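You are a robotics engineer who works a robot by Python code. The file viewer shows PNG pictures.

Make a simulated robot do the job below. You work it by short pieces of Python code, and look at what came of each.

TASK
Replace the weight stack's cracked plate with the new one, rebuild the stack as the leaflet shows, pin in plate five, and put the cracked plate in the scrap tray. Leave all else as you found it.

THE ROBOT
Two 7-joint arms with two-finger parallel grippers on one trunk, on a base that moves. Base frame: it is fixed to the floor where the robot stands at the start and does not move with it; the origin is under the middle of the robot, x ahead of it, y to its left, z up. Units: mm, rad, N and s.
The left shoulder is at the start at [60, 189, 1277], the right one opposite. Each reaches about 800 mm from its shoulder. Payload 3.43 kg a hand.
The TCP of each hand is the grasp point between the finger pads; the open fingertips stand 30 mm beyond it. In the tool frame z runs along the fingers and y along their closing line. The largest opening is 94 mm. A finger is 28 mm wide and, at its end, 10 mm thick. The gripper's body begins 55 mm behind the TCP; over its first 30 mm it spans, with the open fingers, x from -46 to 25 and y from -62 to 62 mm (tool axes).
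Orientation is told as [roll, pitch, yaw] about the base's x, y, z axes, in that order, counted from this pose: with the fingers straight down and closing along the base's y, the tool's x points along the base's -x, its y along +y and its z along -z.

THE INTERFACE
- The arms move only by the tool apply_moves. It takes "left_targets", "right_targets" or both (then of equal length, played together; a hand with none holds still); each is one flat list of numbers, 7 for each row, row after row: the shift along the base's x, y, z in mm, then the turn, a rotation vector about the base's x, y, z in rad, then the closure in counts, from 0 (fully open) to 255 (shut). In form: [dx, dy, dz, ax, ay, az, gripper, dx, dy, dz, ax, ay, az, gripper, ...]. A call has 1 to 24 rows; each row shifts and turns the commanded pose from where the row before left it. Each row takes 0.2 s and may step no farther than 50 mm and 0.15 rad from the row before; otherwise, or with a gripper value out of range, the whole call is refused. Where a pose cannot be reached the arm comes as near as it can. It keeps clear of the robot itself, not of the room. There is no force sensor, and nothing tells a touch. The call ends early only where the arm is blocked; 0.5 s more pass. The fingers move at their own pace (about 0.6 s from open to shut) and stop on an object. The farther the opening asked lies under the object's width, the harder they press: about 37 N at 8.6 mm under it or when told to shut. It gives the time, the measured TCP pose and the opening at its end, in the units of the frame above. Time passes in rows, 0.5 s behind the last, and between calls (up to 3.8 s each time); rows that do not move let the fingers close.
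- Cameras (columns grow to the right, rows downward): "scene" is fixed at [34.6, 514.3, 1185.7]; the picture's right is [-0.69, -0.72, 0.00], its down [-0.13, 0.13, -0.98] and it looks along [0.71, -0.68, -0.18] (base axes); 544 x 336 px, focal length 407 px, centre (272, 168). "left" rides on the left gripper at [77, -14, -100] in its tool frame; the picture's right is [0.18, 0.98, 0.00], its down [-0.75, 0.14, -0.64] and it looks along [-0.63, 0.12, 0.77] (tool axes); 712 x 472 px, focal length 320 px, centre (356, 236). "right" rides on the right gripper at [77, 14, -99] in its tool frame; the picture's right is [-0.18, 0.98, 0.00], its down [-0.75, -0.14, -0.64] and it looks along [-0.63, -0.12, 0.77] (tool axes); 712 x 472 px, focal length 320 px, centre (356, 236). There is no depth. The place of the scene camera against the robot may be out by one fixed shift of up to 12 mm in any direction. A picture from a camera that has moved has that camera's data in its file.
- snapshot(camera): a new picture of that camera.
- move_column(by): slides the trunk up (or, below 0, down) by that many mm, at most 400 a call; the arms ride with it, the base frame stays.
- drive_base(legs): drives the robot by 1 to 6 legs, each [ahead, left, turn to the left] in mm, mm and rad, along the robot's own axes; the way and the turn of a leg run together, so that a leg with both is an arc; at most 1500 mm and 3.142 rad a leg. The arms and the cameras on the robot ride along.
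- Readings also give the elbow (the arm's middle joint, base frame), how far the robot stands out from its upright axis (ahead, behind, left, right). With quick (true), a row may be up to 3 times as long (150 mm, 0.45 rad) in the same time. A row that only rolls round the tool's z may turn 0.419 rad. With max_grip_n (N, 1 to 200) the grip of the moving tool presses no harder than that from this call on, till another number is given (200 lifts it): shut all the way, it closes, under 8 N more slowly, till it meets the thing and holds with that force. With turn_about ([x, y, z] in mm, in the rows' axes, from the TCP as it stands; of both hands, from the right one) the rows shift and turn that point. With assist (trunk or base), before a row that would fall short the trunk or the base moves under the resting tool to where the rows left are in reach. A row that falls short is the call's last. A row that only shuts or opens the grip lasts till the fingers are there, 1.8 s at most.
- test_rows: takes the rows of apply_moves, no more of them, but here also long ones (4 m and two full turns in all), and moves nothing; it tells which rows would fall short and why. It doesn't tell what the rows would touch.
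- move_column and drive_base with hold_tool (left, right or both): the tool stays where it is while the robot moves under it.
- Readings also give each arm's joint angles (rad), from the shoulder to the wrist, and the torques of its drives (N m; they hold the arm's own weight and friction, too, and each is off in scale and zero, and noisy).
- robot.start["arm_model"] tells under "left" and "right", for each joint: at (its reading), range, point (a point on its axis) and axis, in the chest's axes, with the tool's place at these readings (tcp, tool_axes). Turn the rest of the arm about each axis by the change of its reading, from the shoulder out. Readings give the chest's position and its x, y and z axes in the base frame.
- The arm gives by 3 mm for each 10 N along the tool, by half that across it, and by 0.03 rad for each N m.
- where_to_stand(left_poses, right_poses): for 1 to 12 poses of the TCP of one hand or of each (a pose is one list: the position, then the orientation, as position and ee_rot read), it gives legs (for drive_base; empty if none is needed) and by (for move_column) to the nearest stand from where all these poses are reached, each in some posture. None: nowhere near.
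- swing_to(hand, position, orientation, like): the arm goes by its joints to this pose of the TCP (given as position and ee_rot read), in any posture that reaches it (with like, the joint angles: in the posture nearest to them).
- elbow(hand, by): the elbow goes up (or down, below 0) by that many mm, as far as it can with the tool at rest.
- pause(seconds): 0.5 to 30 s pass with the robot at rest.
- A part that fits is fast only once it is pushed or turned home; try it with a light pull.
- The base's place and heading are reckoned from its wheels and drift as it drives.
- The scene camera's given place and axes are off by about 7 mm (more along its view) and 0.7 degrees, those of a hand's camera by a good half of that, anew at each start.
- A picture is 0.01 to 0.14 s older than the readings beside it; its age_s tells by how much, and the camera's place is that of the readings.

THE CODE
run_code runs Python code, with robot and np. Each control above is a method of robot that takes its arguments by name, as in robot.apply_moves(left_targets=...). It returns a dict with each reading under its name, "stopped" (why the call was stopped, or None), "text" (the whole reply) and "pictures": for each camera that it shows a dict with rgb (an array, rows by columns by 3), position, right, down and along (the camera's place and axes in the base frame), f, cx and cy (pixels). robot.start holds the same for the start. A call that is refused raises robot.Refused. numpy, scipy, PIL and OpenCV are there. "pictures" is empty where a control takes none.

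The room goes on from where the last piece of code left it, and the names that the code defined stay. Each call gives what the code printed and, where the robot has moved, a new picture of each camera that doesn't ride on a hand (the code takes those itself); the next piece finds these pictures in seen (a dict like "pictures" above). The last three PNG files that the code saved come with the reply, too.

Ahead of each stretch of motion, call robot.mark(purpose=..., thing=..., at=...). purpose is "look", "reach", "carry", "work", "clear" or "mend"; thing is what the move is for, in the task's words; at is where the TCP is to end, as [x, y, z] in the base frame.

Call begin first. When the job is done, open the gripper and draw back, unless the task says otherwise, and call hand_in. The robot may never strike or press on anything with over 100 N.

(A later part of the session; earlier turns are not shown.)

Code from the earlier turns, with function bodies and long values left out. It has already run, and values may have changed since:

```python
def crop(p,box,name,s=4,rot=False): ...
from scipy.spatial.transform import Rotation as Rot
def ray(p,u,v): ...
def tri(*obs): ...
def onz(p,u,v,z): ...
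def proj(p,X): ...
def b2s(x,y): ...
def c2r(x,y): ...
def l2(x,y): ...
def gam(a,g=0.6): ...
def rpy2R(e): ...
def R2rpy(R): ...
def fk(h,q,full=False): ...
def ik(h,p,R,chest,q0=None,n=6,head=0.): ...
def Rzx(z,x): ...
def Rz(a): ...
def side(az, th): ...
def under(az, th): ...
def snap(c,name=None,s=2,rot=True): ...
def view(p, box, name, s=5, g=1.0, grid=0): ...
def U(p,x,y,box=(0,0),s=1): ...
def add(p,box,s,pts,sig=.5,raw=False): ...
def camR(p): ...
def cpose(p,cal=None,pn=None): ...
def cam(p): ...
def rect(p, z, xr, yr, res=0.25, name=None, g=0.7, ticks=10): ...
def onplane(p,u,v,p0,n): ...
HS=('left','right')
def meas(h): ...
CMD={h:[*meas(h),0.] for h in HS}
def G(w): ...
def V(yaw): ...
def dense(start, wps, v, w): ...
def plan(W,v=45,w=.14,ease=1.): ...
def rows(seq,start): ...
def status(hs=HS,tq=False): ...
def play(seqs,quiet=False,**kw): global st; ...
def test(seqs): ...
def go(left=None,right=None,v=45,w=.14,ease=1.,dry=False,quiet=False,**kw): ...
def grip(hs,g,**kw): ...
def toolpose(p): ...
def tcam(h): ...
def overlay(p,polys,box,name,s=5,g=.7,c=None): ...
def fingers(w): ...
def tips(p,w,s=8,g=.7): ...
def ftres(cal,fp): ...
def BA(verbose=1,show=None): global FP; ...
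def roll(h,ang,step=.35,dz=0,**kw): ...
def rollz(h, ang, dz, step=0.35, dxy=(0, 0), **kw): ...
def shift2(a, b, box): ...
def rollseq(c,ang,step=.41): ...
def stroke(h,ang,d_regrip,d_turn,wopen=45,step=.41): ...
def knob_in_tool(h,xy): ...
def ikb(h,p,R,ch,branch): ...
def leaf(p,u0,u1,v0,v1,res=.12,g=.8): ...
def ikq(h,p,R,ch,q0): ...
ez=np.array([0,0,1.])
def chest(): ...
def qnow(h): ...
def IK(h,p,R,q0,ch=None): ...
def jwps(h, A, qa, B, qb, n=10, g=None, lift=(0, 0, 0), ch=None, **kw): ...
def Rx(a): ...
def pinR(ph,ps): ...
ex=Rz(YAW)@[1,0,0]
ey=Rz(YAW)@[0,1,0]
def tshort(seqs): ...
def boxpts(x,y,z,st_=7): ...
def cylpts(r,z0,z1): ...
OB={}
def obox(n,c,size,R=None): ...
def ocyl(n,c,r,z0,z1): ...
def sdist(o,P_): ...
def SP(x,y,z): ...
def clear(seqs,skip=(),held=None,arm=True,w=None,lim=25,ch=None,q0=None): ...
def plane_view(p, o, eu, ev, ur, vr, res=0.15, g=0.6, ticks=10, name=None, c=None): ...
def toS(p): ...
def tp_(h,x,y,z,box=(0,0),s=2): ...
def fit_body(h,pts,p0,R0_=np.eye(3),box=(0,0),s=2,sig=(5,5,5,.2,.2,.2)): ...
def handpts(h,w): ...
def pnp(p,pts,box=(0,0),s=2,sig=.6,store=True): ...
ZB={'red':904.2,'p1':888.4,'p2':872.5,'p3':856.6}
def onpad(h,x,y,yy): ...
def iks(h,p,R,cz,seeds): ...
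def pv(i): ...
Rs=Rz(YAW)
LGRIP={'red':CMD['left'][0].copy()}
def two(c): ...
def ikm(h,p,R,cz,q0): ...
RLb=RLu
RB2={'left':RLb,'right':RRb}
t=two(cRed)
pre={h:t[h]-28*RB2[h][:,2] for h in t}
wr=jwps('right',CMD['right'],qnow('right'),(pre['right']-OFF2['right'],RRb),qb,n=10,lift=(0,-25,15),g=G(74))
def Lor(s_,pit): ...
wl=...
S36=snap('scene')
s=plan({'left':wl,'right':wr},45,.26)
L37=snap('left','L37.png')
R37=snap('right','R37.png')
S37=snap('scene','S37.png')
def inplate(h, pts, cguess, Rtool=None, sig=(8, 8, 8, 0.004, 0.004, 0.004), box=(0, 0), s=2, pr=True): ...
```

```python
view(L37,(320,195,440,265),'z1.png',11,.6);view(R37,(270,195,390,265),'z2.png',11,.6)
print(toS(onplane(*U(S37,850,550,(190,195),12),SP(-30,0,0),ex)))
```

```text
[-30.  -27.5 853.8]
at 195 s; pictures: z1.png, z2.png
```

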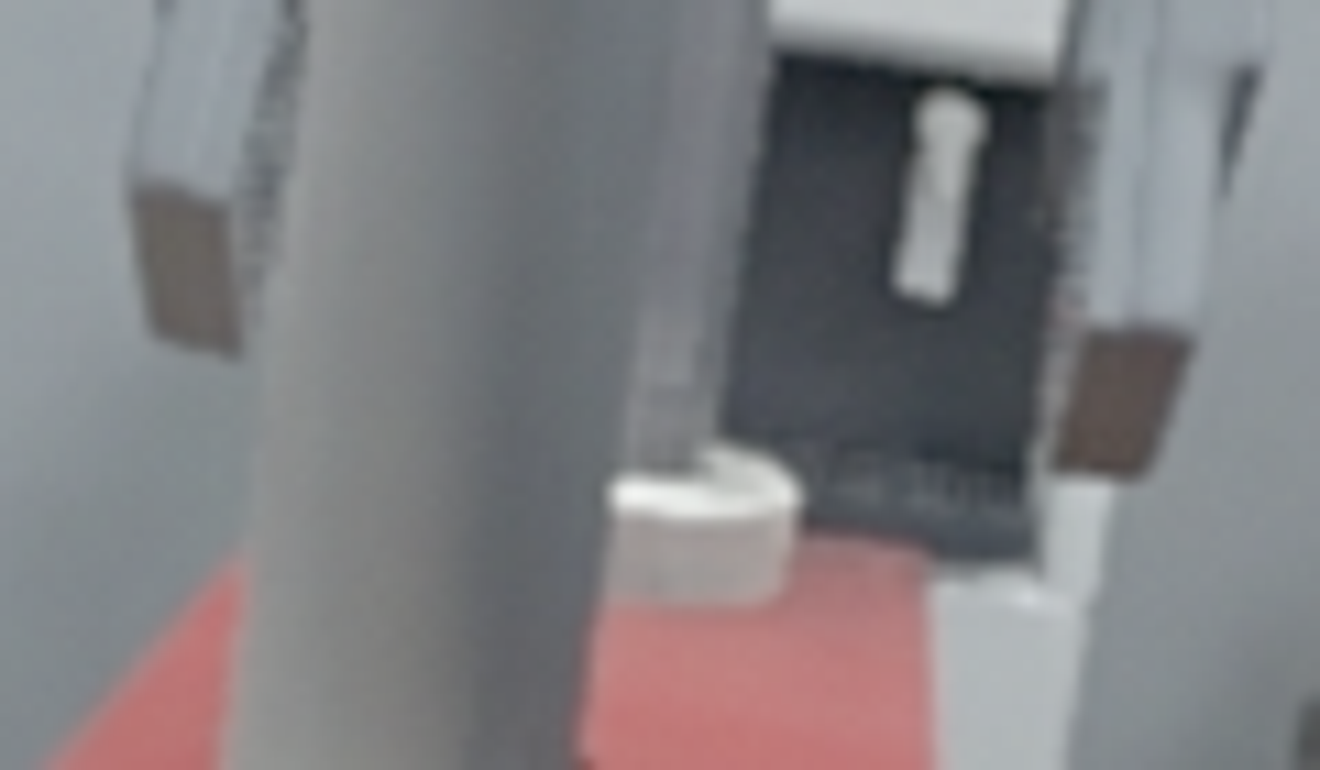

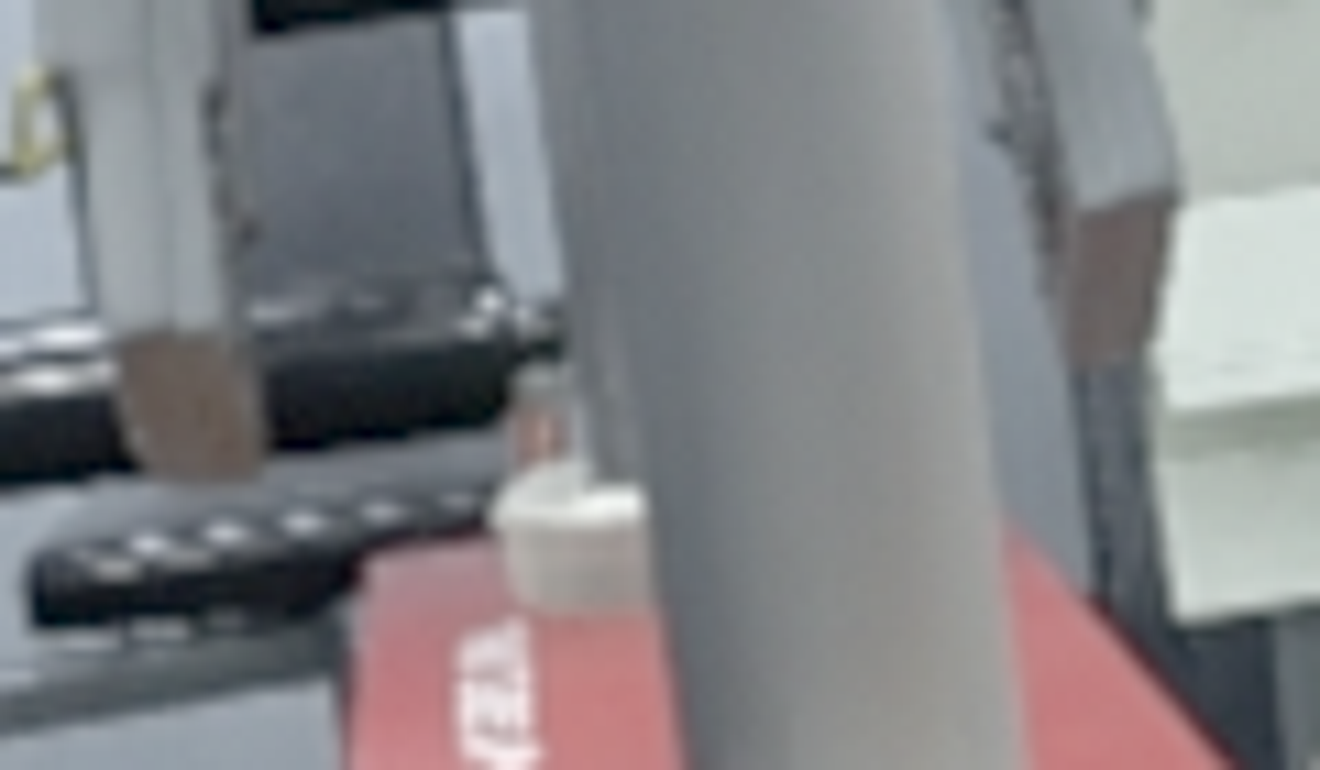

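```python
robot.mark(purpose='reach',thing='red top plate',at=t['left'].tolist())
GC={'left':CMD['left'][0]-18*ey-20.6*ez+.2*ex,'right':CMD['right'][0]+19.3*ey-20.6*ez+1.0*ex}
go(left=[dict(p=GC['left'],v=12)],right=[dict(p=GC['right'],v=12)])
L38=snap('left');R38=snap('right')
grip(['left','right'],255)
L39=snap('left','L39.png');R39=snap('right','R39.png');S39=snap('scene');view(S39,(150,160,270,260),'z3.png',9,.7)
```

```text
left p [714.5  38.4 941.8] err [-4.6  1.7  1.8] rerr [-0.002, -0.001, -0.002] w 74.2 q [0.09, 0.29, 1.0, 1.44, -2.06, -0.81, 0.59] tq [-0.06, -6.65, -6.6, -3.78, 0.32, -0.76, -0.07]
right p [ 721.9 -141.1  940.6] err [-3.2 -1.5  0.6] rerr [0.003, -0.001, 0.006] w 74.1 q [0.1, 0.94, -0.17, 2.11, -1.99, -0.77, 0.37] tq [-0.27, -13.53, -5.13, -1.51, 0.22, -0.79, -0.02]
clock 196.6 chest [302.0, -46.6, 1167.7]
left p [715.3  39.2 941.8] err [-3.8  2.5  1.8] rerr [0.003, 0.0, 0.007] w 58.1 q [0.09, 0.29, 0.99, 1.44, -2.06, -0.81, 0.6] tq [-1.18, -6.96, -6.13, -2.78, 0.06, -1.15, 0.01]
right p [ 722.  -140.9  940.7] err [-3.1 -1.3  0.7] rerr [0.002, 0.002, 0.007] w 57.9 q [0.1, 0.94, -0.17, 2.1, -1.99, -0.78, 0.38] tq [-0.35, -13.96, -5.64, -2.63, 0.73, -0.46, 0.07]
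clock 197.5 chest [302.0, -46.6, 1167.7]
at 198 s; pictures: scene, L39.png, R39.png, z3.png
```

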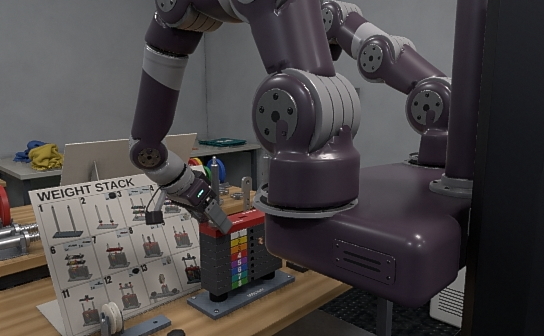

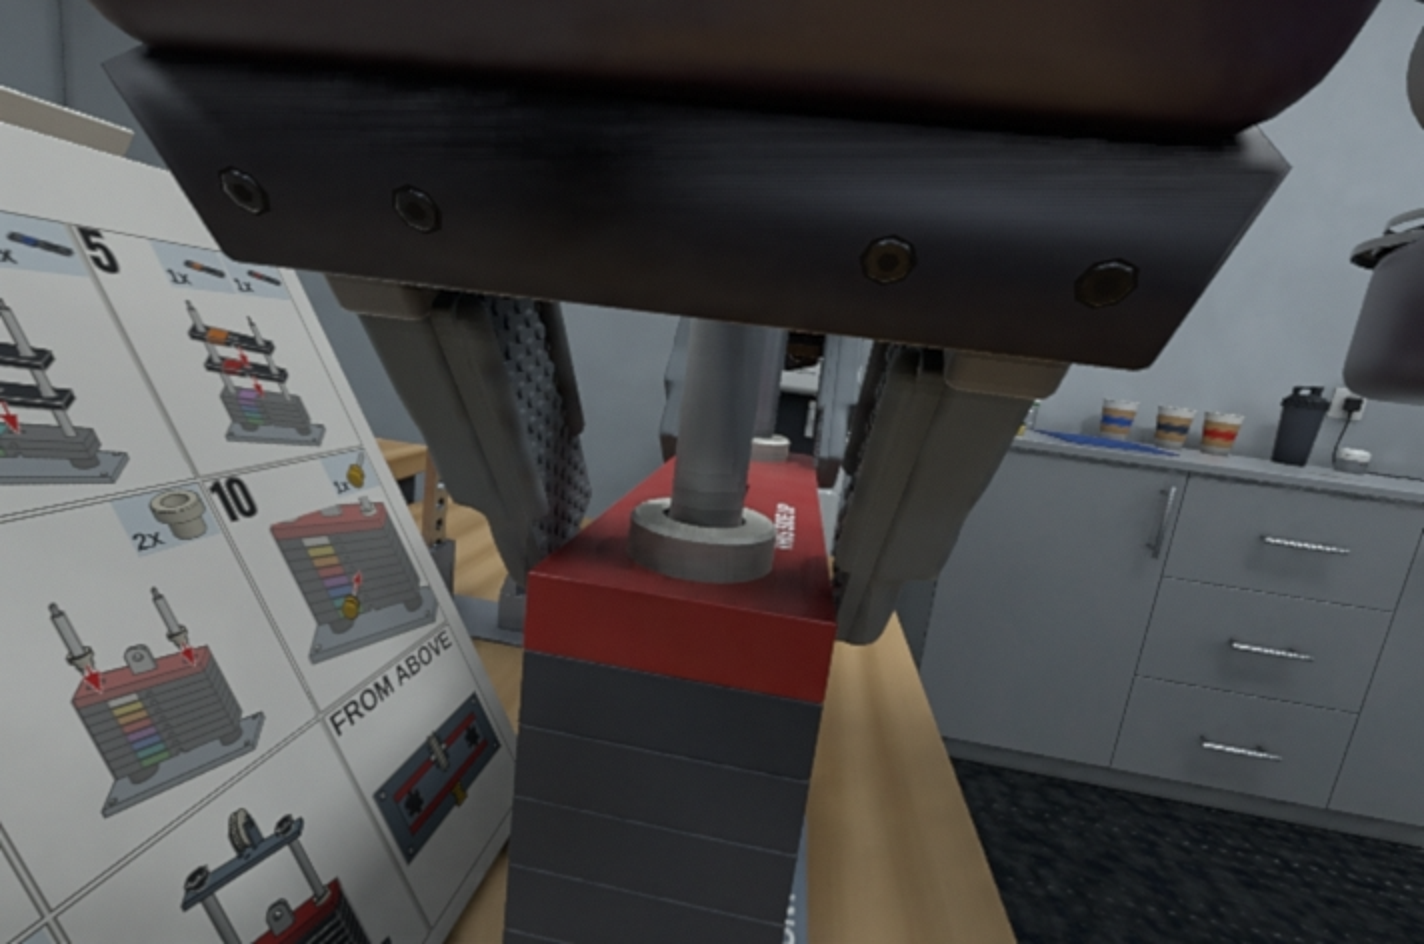

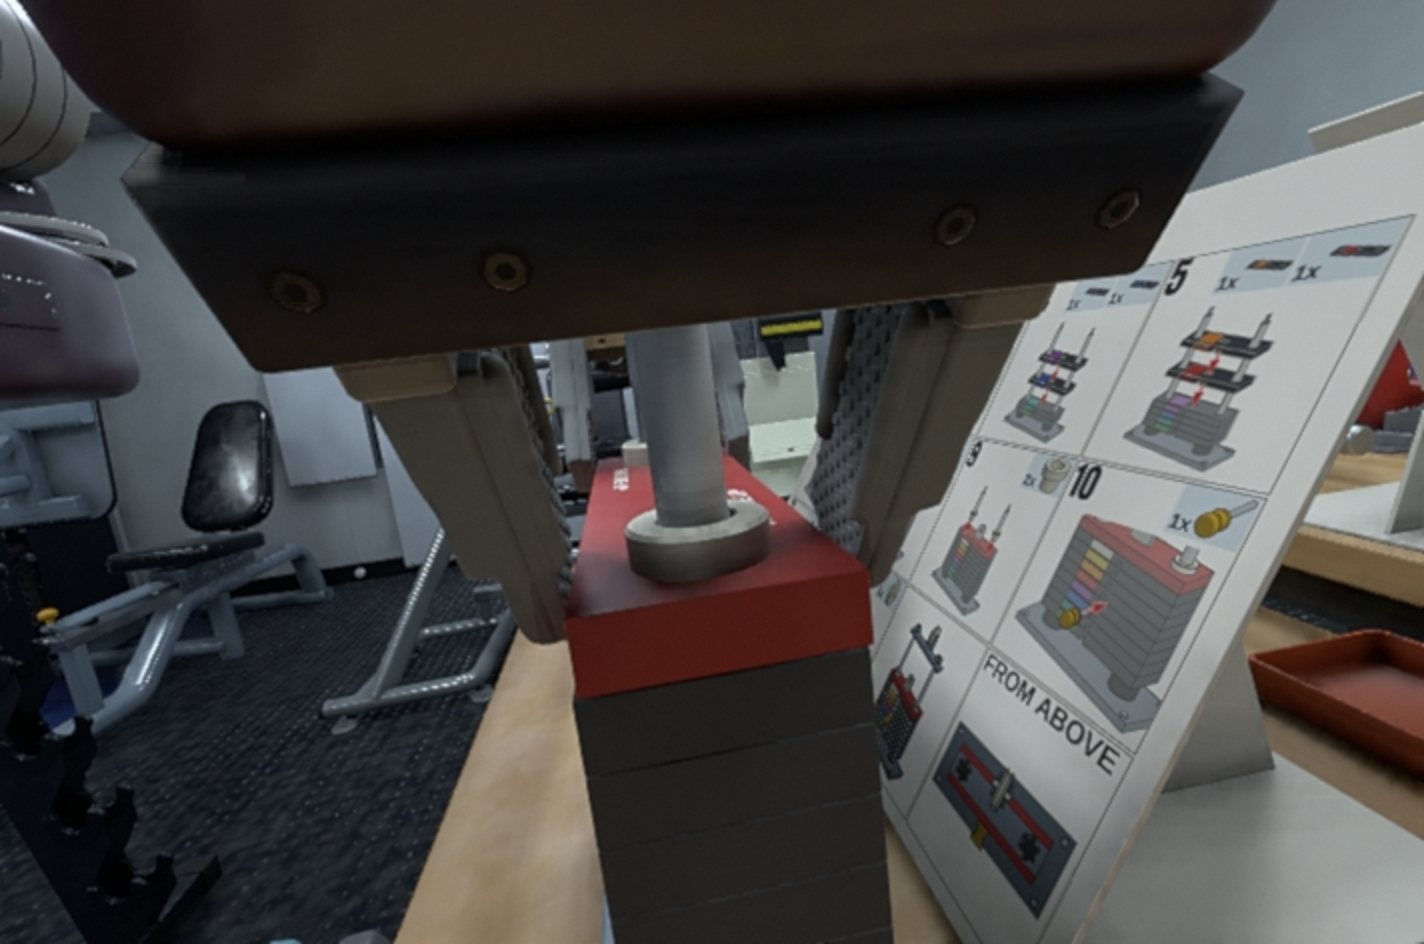

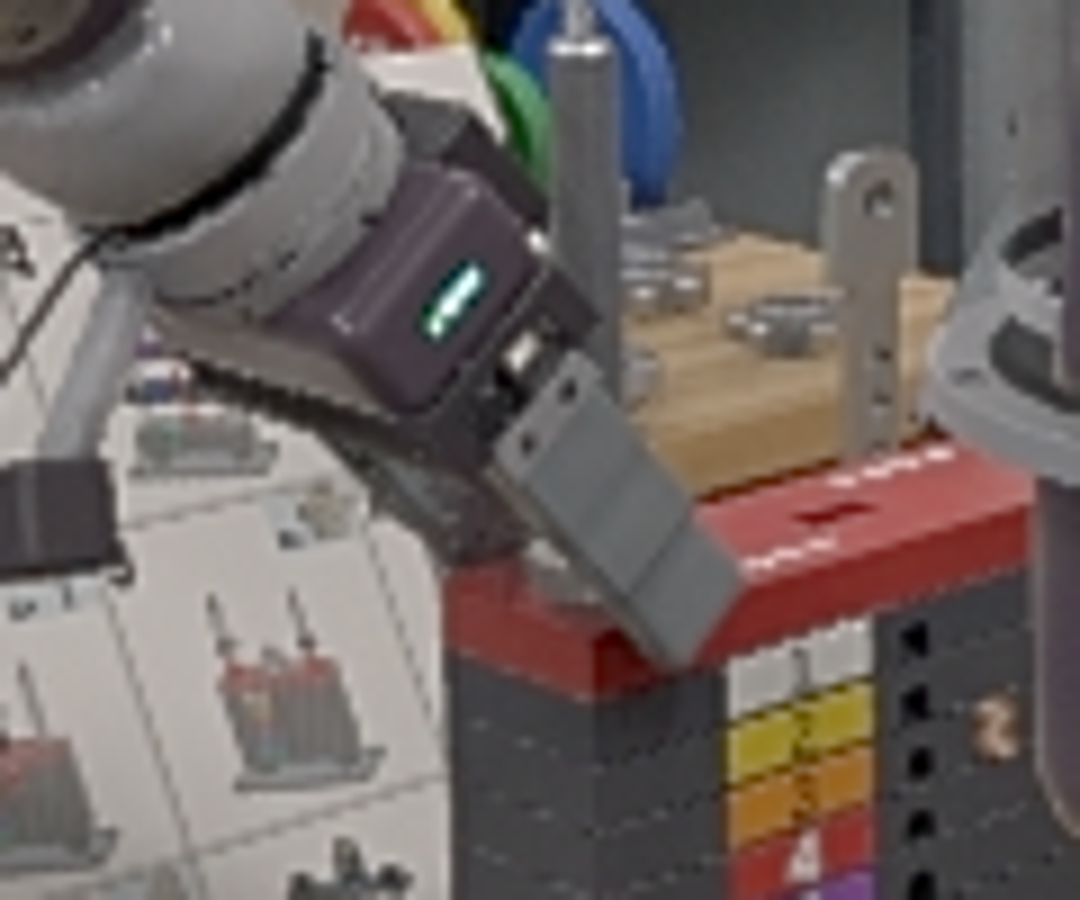

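```python
def ends(h,tb,tf,bb,bf,far=None,T=15.6,pr=True,**k):
    sg=1 if h=='left' else -1
    pts=[((29,sg*100,T),tb),((-29,sg*100,T),tf),((29,sg*100,0),bb),((-29,sg*100,0),bf)]
    if far: pts.append(((-29,-sg*100,T),far))
    return inplate(h,pts,(0,sg*90,36),pr=pr,**k)
ends('left',(529,573),(835,624),(524,650),(825,703),(815,455));ends('right',(868,569),(566,620),(872,645),(577,699),(598,459))
def both(d,**k): return dict(left=[dict(p=CMD['left'][0]+d,**k)],right=[dict(p=CMD['right'][0]+d,**k)])
robot.mark(purpose='carry',thing='red top plate',at=(t['left']+25*ez).tolist())
go(**both(25*ez,v=9))
L40=snap('left','L40.png');R40=snap('right','R40.png');S40=snap('scene');view(S40,(150,160,270,260),'z3.png',9,.7)
```

```text
left tcp in plate [-0.3 91.8 36.7] plate turn (stack axes) [-0.003, 0.006, -0.003] res 0.8
right tcp in plate [ -0.1 -92.   36.2] plate turn (stack axes) [0.001, 0.001, -0.002] res 0.6
left p [716.7  39.3 965.5] err [-2.4  2.6  0.5] rerr [0.005, 0.004, 0.003] w 58.1 q [0.08, 0.23, 0.96, 1.49, -2.1, -0.83, 0.65] tq [-2.02, -7.96, -7.9, -4.83, 0.64, -2.21, -0.15]
right p [ 723.1 -140.3  964.3] err [-2.  -0.7 -0.7] rerr [0.003, 0.006, 0.009] w 57.9 q [0.1, 0.88, -0.18, 2.13, -2.04, -0.8, 0.44] tq [-0.83, -15.19, -6.83, -3.64, 1.17, -1.97, 0.0]
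clock 198.7 chest [303.7, -47.2, 1166.7]
at 199 s; pictures: scene, L40.png, R40.png, z3.png
```

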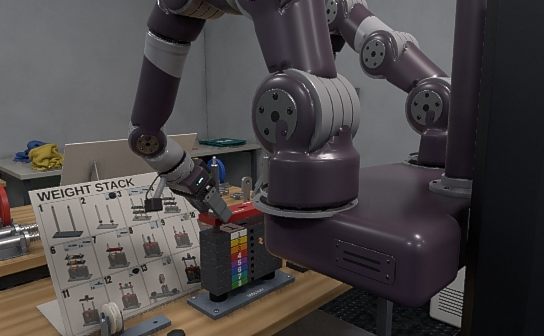

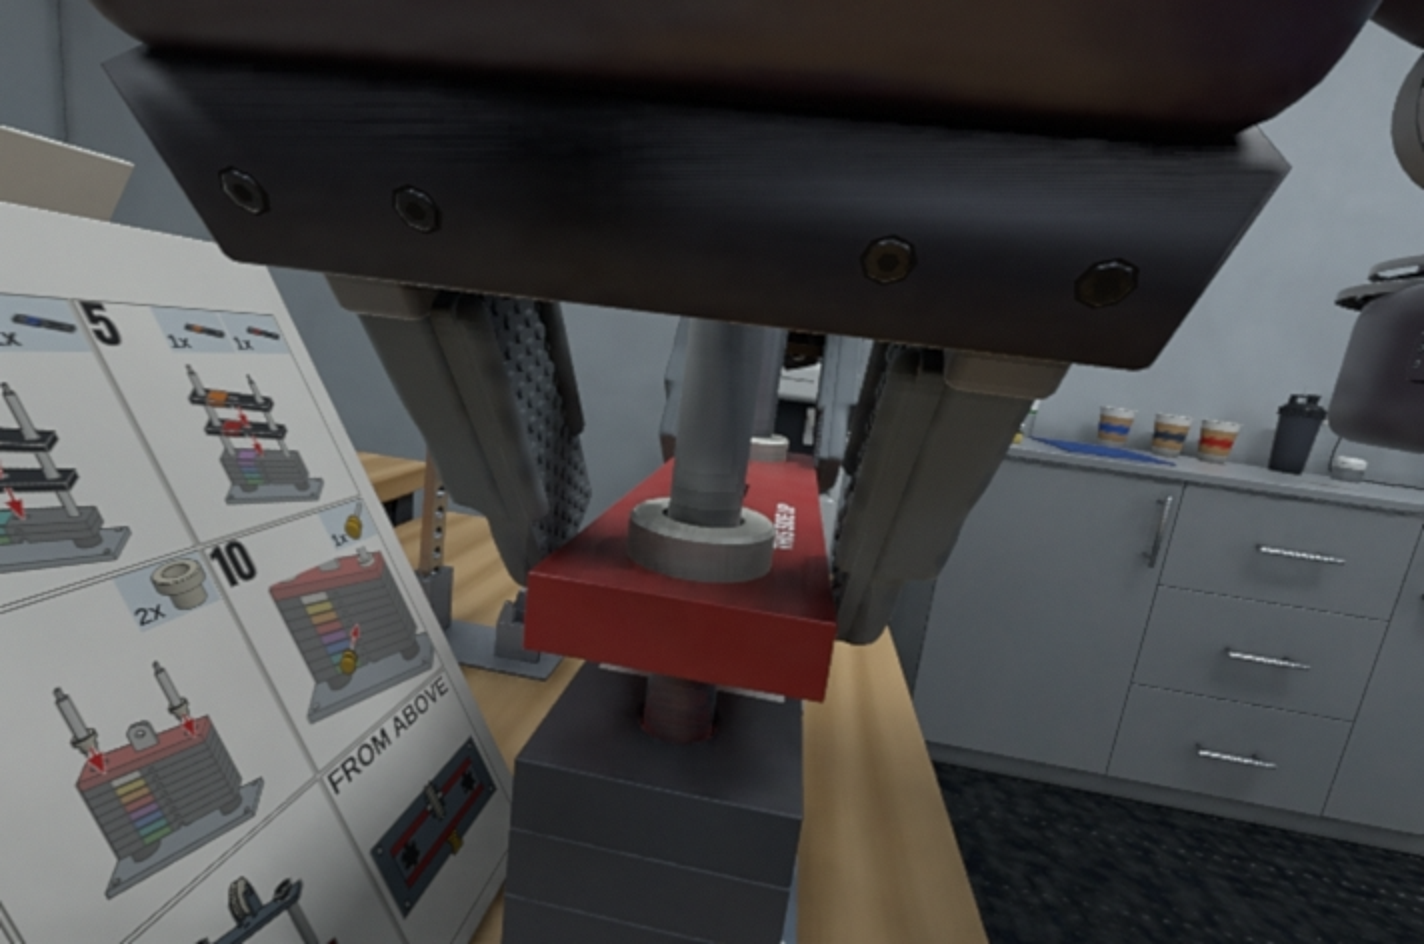

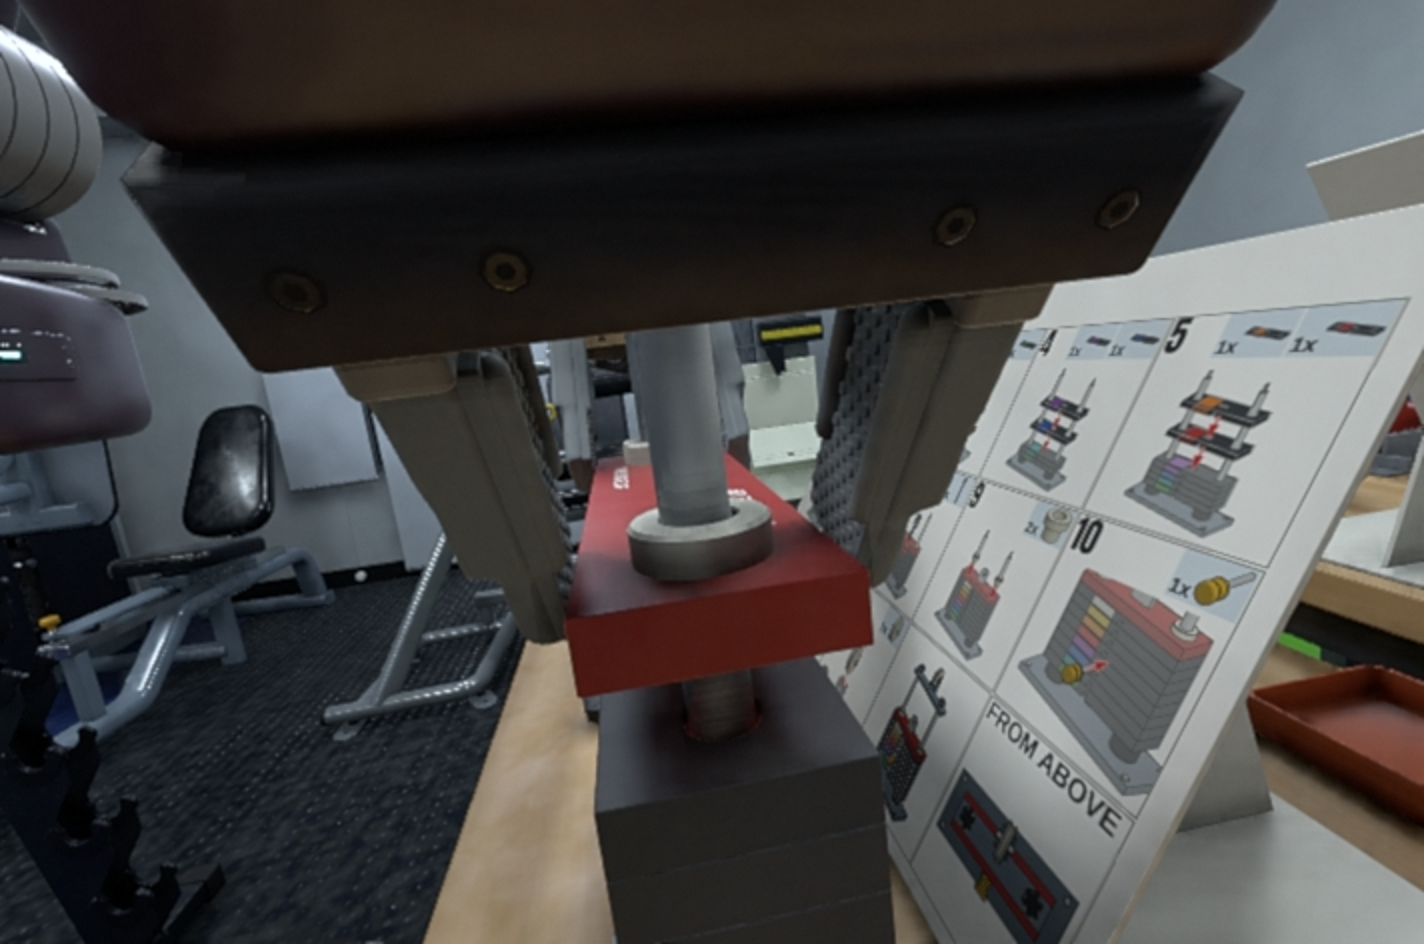

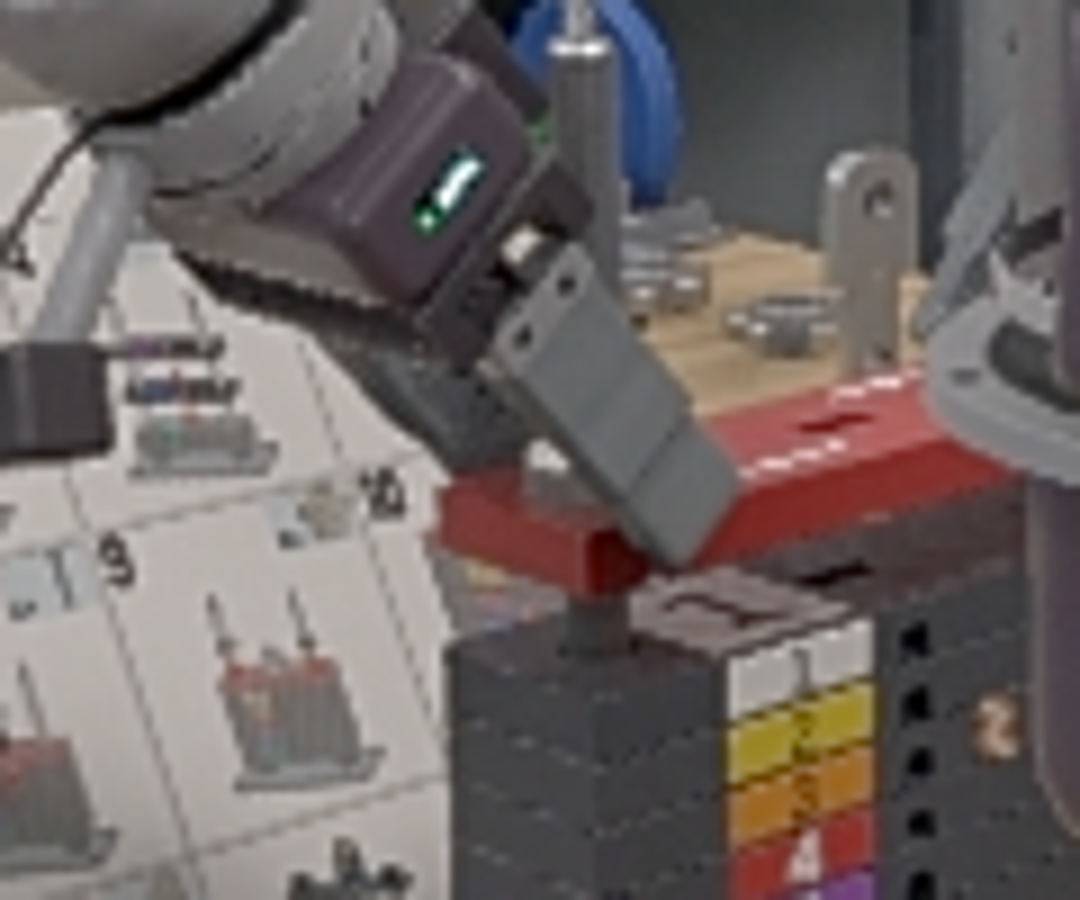

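```python
robot.mark(purpose='carry',thing='red top plate',at=(t['left']+176*ez).tolist())
z0=chest()[2];p0={h:meas(h)[0] for h in HS}
st=robot.move_column(by=105);print(st['stopped'],chest()[2]-z0,[meas(h)[0]-p0[h] for h in HS])
for h in HS: CMD[h][0]=CMD[h][0]+105*ez
status(HS,True)
L41=snap('left','L41.png');R41=snap('right','R41.png');S41=snap('scene','S41.png')
```

```text
None 102.5 [array([ -0.5,  -0.7, 104.3]), array([ -0.2,   0. , 105.5])]
left p [ 716.2   38.6 1069.8] err [-2.9  1.9 -0.2] rerr [-0.001, 0.001, 0.004] w 58.1 q [0.09, 0.22, 0.96, 1.49, -2.1, -0.84, 0.66] tq [-0.72, -8.36, -8.03, -4.75, 0.35, -1.95, -0.28]
right p [ 722.9 -140.3 1069.8] err [-2.2 -0.7 -0.2] rerr [-0.0, 0.002, 0.006] w 57.9 q [0.1, 0.87, -0.18, 2.13, -2.04, -0.8, 0.45] tq [0.28, -15.95, -6.94, -3.66, 1.19, -1.63, -0.05]
clock 200.6 chest [304.7, -46.6, 1269.2]
at 201 s; pictures: scene, L41.png, R41.png, S41.png
```

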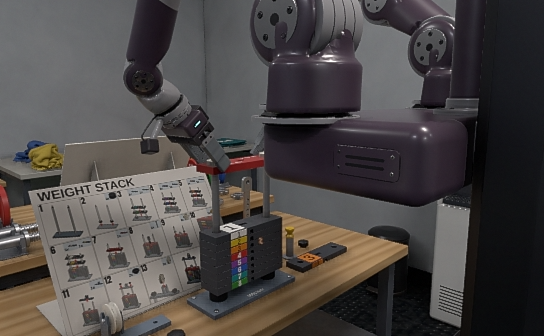

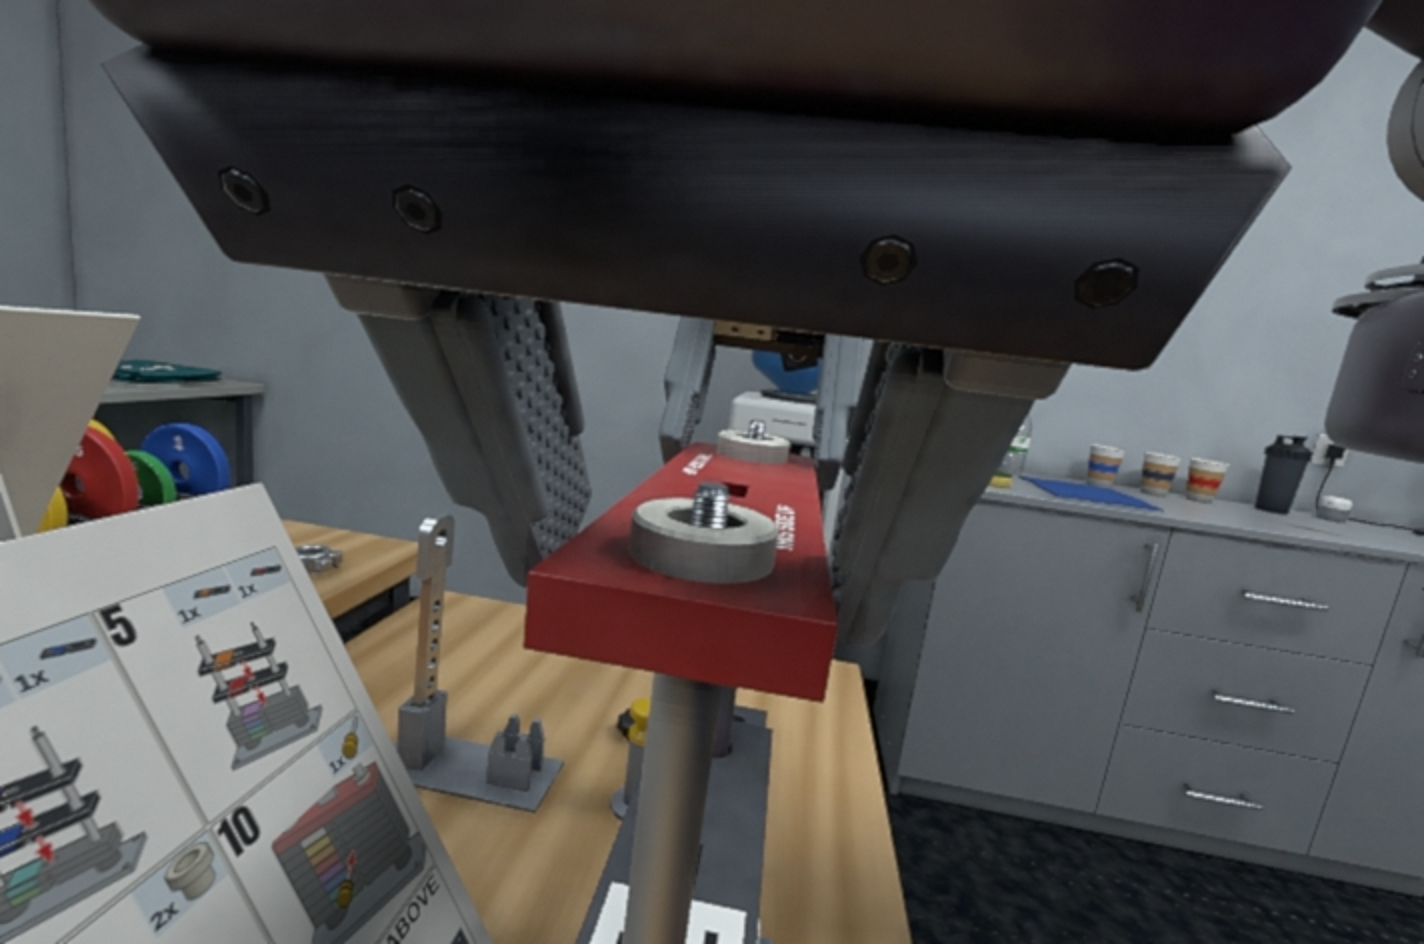

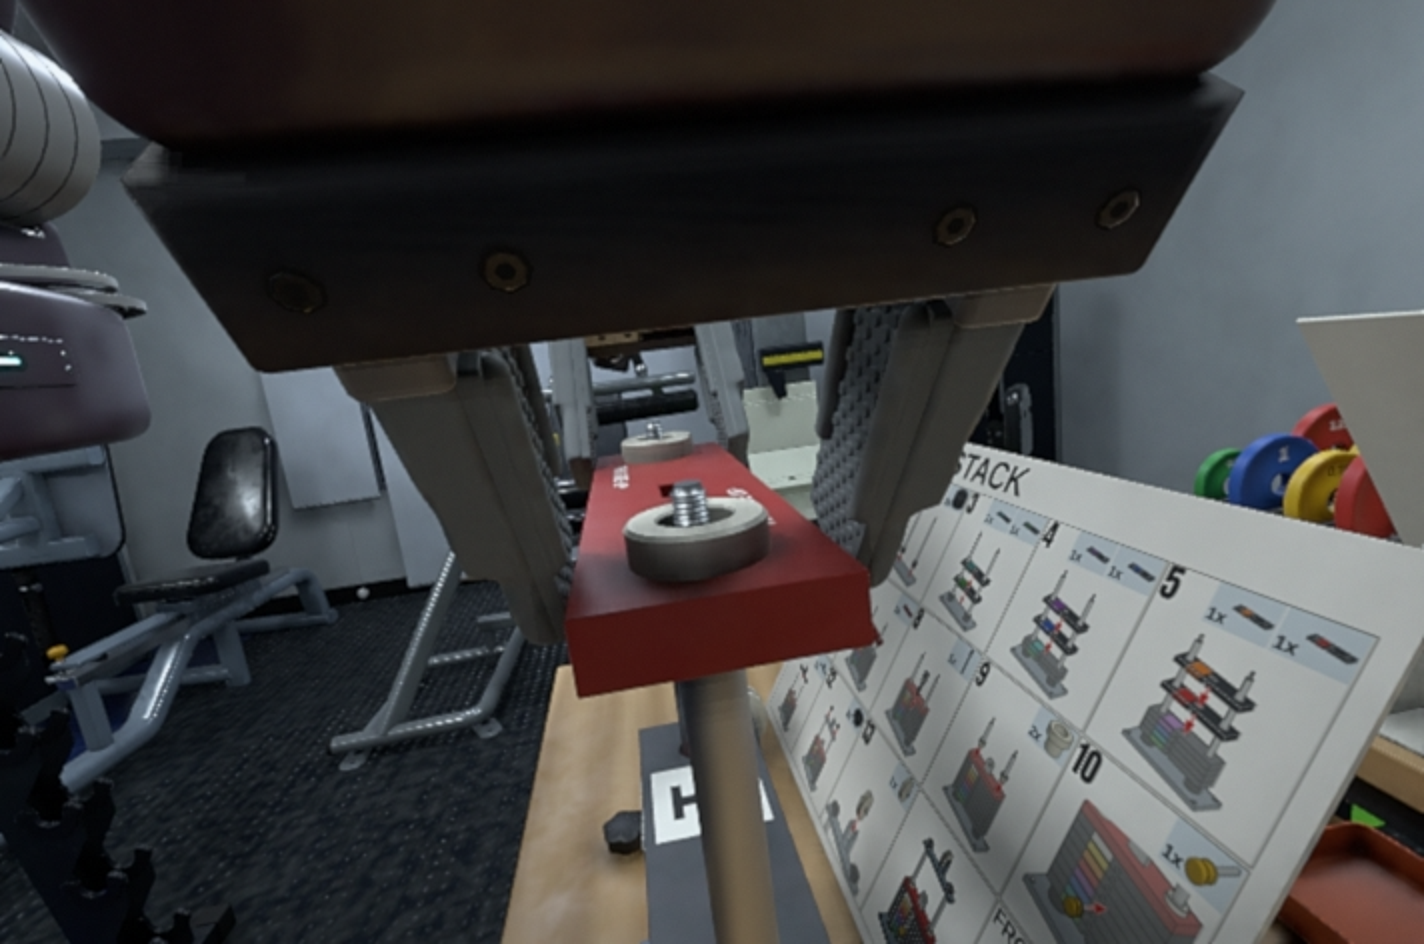

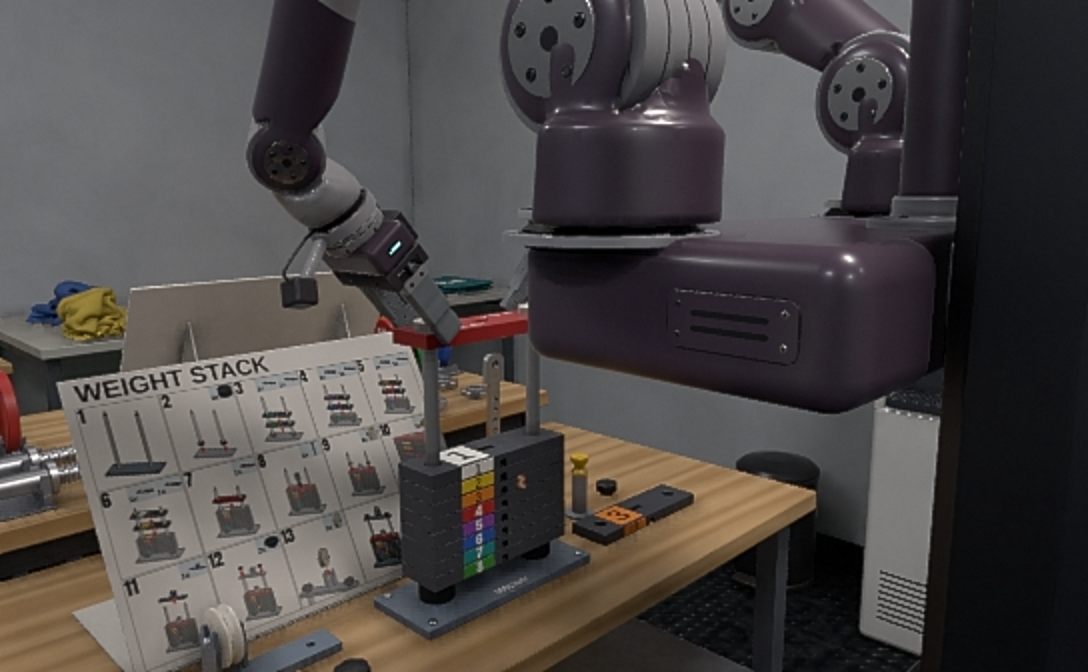

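```python
def cmd2(x,y,z): return {h:GC[h]+x*ex+y*ey+(z-ZB['red'])*ez for h in HS}   # commanded TCPs for a plate whose bottom centre is at stack (x,y), height z
def W2(*pts):
    # pts: (x,y,z,dict)
    return {h:[dict(p=cmd2(*p[:3])[h],R=RB2[h],**(p[3] if len(p)>3 else {})) for p in pts] for h in HS}
def at2(x,y,z): return two(SP(x,y,z))['left'].tolist()
def setplates(top): obox('plates',SP(0,0,(777+top)/2),(58,200,top-777))
setplates(904.2)
for k in ('bushL','bushR'): OB.pop(k,None)
HELD=(boxpts((-29,29),(-100,100),(0,16),6)-np.array([0,91,36]))@Rs.T@RLb
def clear2(s,held=True,**k):
    clear({'left':s['left']},held=HELD if held else None,w=58 if held else None,**k);clear({'right':s['right']},w=58 if held else None,**k)
PX=-104
go(**W2((-.8,0,1080,dict(v=20))))
L42=snap('left','L42.png');R42=snap('right','R42.png');S42=snap('scene')
for p,xy in ((R42,(505,940)),(L42,(910,940))): pass
print(toS(onz(*U(R41,505,940,(0,0),2),739.5)),toS(onz(*U(L41,910,940,(0,0),2),739.5)))
wp=W2((-58,0,1084,dict(r=25)),(PX,0,980,dict(r=60)),(PX,0,752))
s=plan(wp);test(s);clear2(s)
```

```text
left p [ 717.2   39.1 1117.4] err [-1.1  2.4  1.6] rerr [0.001, 0.002, 0.005] w 58.1 q [0.09, 0.12, 0.88, 1.57, -2.17, -0.89, 0.77] tq [-2.12, -7.68, -7.55, -4.89, 0.48, -2.22, -0.3]
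right p [ 722.5 -140.4 1115.8] err [-1.8 -0.7 -0. ] rerr [0.001, 0.003, 0.011] w 57.9 q [0.1, 0.75, -0.21, 2.16, -2.14, -0.86, 0.59] tq [-0.1, -14.5, -6.49, -4.06, 1.34, -1.55, 0.04]
clock 201.8 chest [304.7, -46.5, 1269.2]
[-144.3  163.3  739.5] [-131.7 -161.1  739.5]
10 rows: every row is in reach
left 10 rows; near: {'held/rodL': (10.4, 2), 'held/rodR': (10.4, 2), 'finger/base': (12.2, 10), 'finger/rodL': (12.4, 2), 'held/table': (12.8, 10), 'finger/table': (16.8, 10), 'held/base': (21.0, 10), 'body/plates': (24.0, 9)} ik 0.0 [0.09, 1.01, 1.36, 0.79, -1.6, -0.7, -0.04]
right 10 rows; near: {'finger/base': (12.1, 10), 'finger/rodR': (12.4, 2), 'finger/table': (16.8, 10), 'body/plates': (24.0, 10)} ik 0.0 [0.15, 1.57, 0.14, 1.73, -1.39, -0.7, -0.47]
at 202 s; pictures: scene, L42.png, R42.png
```

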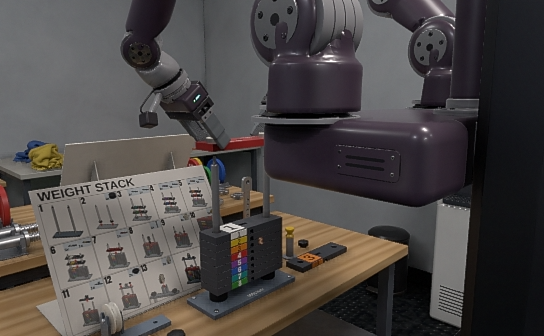

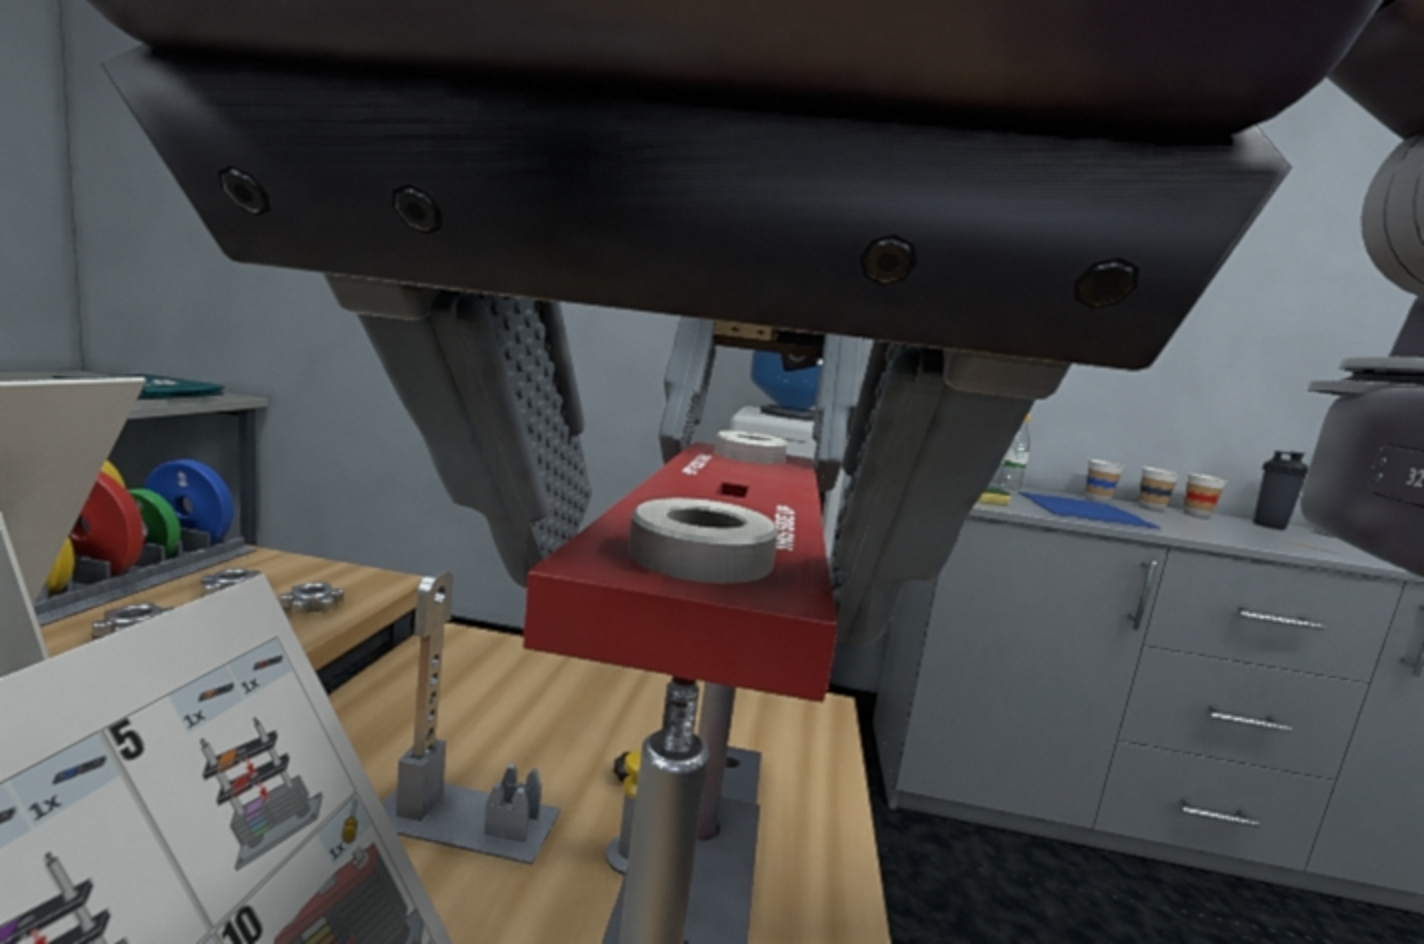

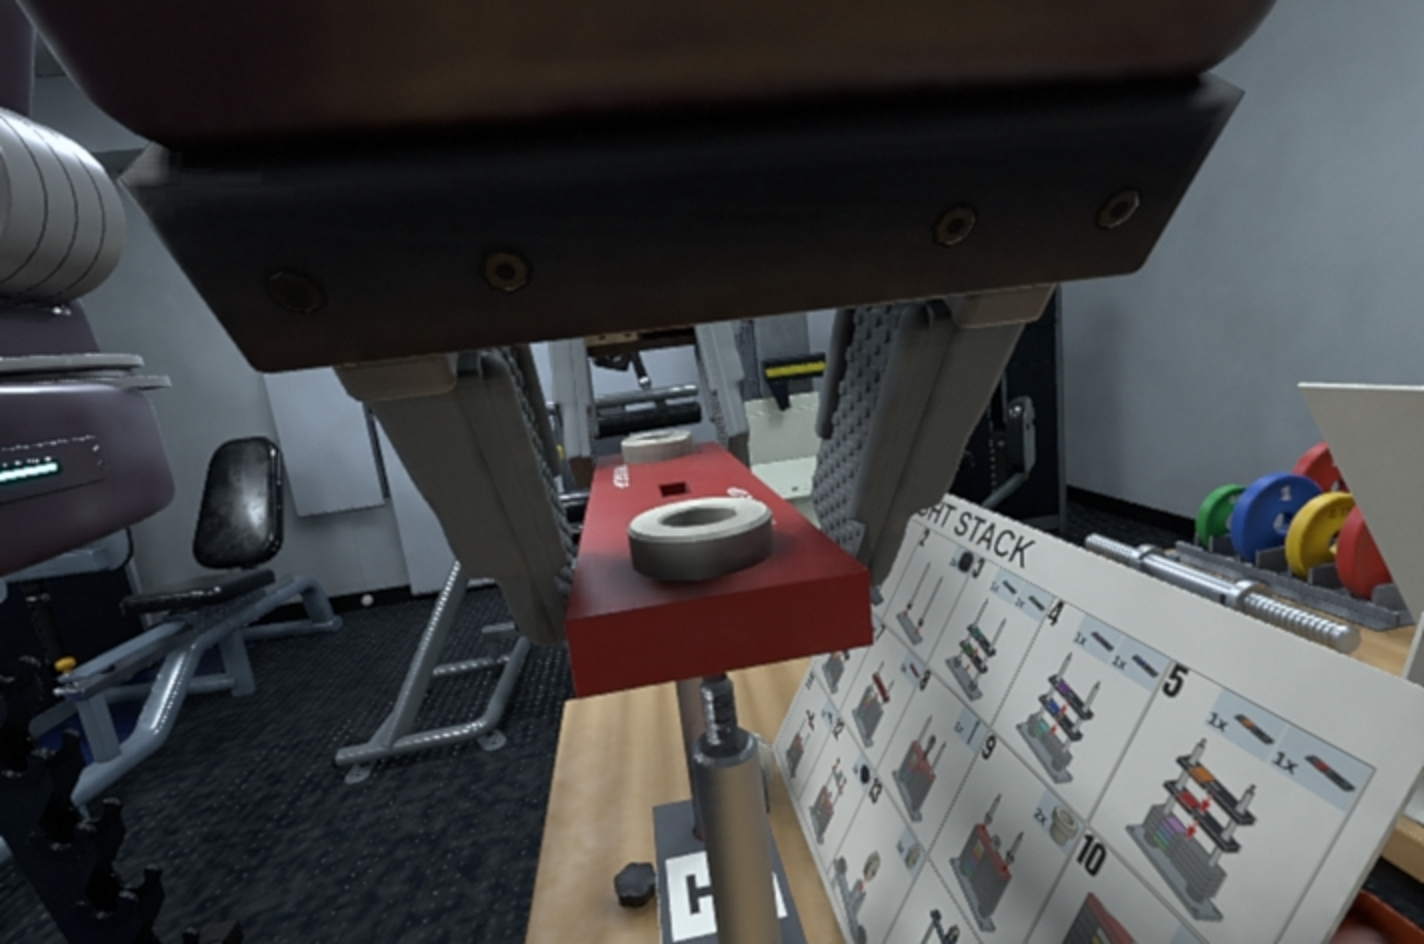

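```python
robot.mark(purpose='carry',thing='red top plate',at=at2(PX,0,739.5))
wp=W2((-58,0,1085,dict(r=22,v=32)),(PX,0,985,dict(r=55,v=42)),(PX,0,749,dict(v=42)))
play(plan(wp,ease=1.5))
L43=snap('left','L43.png');R43=snap('right','R43.png');S43=snap('scene');view(S43,(190,240,330,336),'z3.png',8,.7)
for h,p in (('left',L43),('right',R43)): print(toS(toolpose(p)[0]),toS(meas(h)[0]))
```

```text
left p [611.7  35.7 786.8] err [-3.5  2.4  2. ] rerr [-0.011, -0.001, -0.002] w 58.1 q [0.12, 0.9, 1.43, 0.83, -1.63, -0.71, -0.03] tq [-0.83, -6.91, -2.55, 0.51, -0.38, -2.16, -0.24]
right p [ 618.6 -143.4  783.2] err [-2.6 -0.3 -1.6] rerr [0.014, -0.003, 0.003] w 57.9 q [0.16, 1.46, 0.27, 1.71, -1.41, -0.7, -0.46] tq [-0.58, -15.11, -4.59, 0.86, -0.06, -1.69, 0.09]
clock 204.6 chest [303.8, -47.9, 1251.1]
[-103.5   90.5  786.8] [-104.8   90.5  786.8]
[-104.3  -89.7  784.2] [-103.8  -88.7  783.2]
at 205 s; pictures: scene, L43.png, R43.png, z3.png
```

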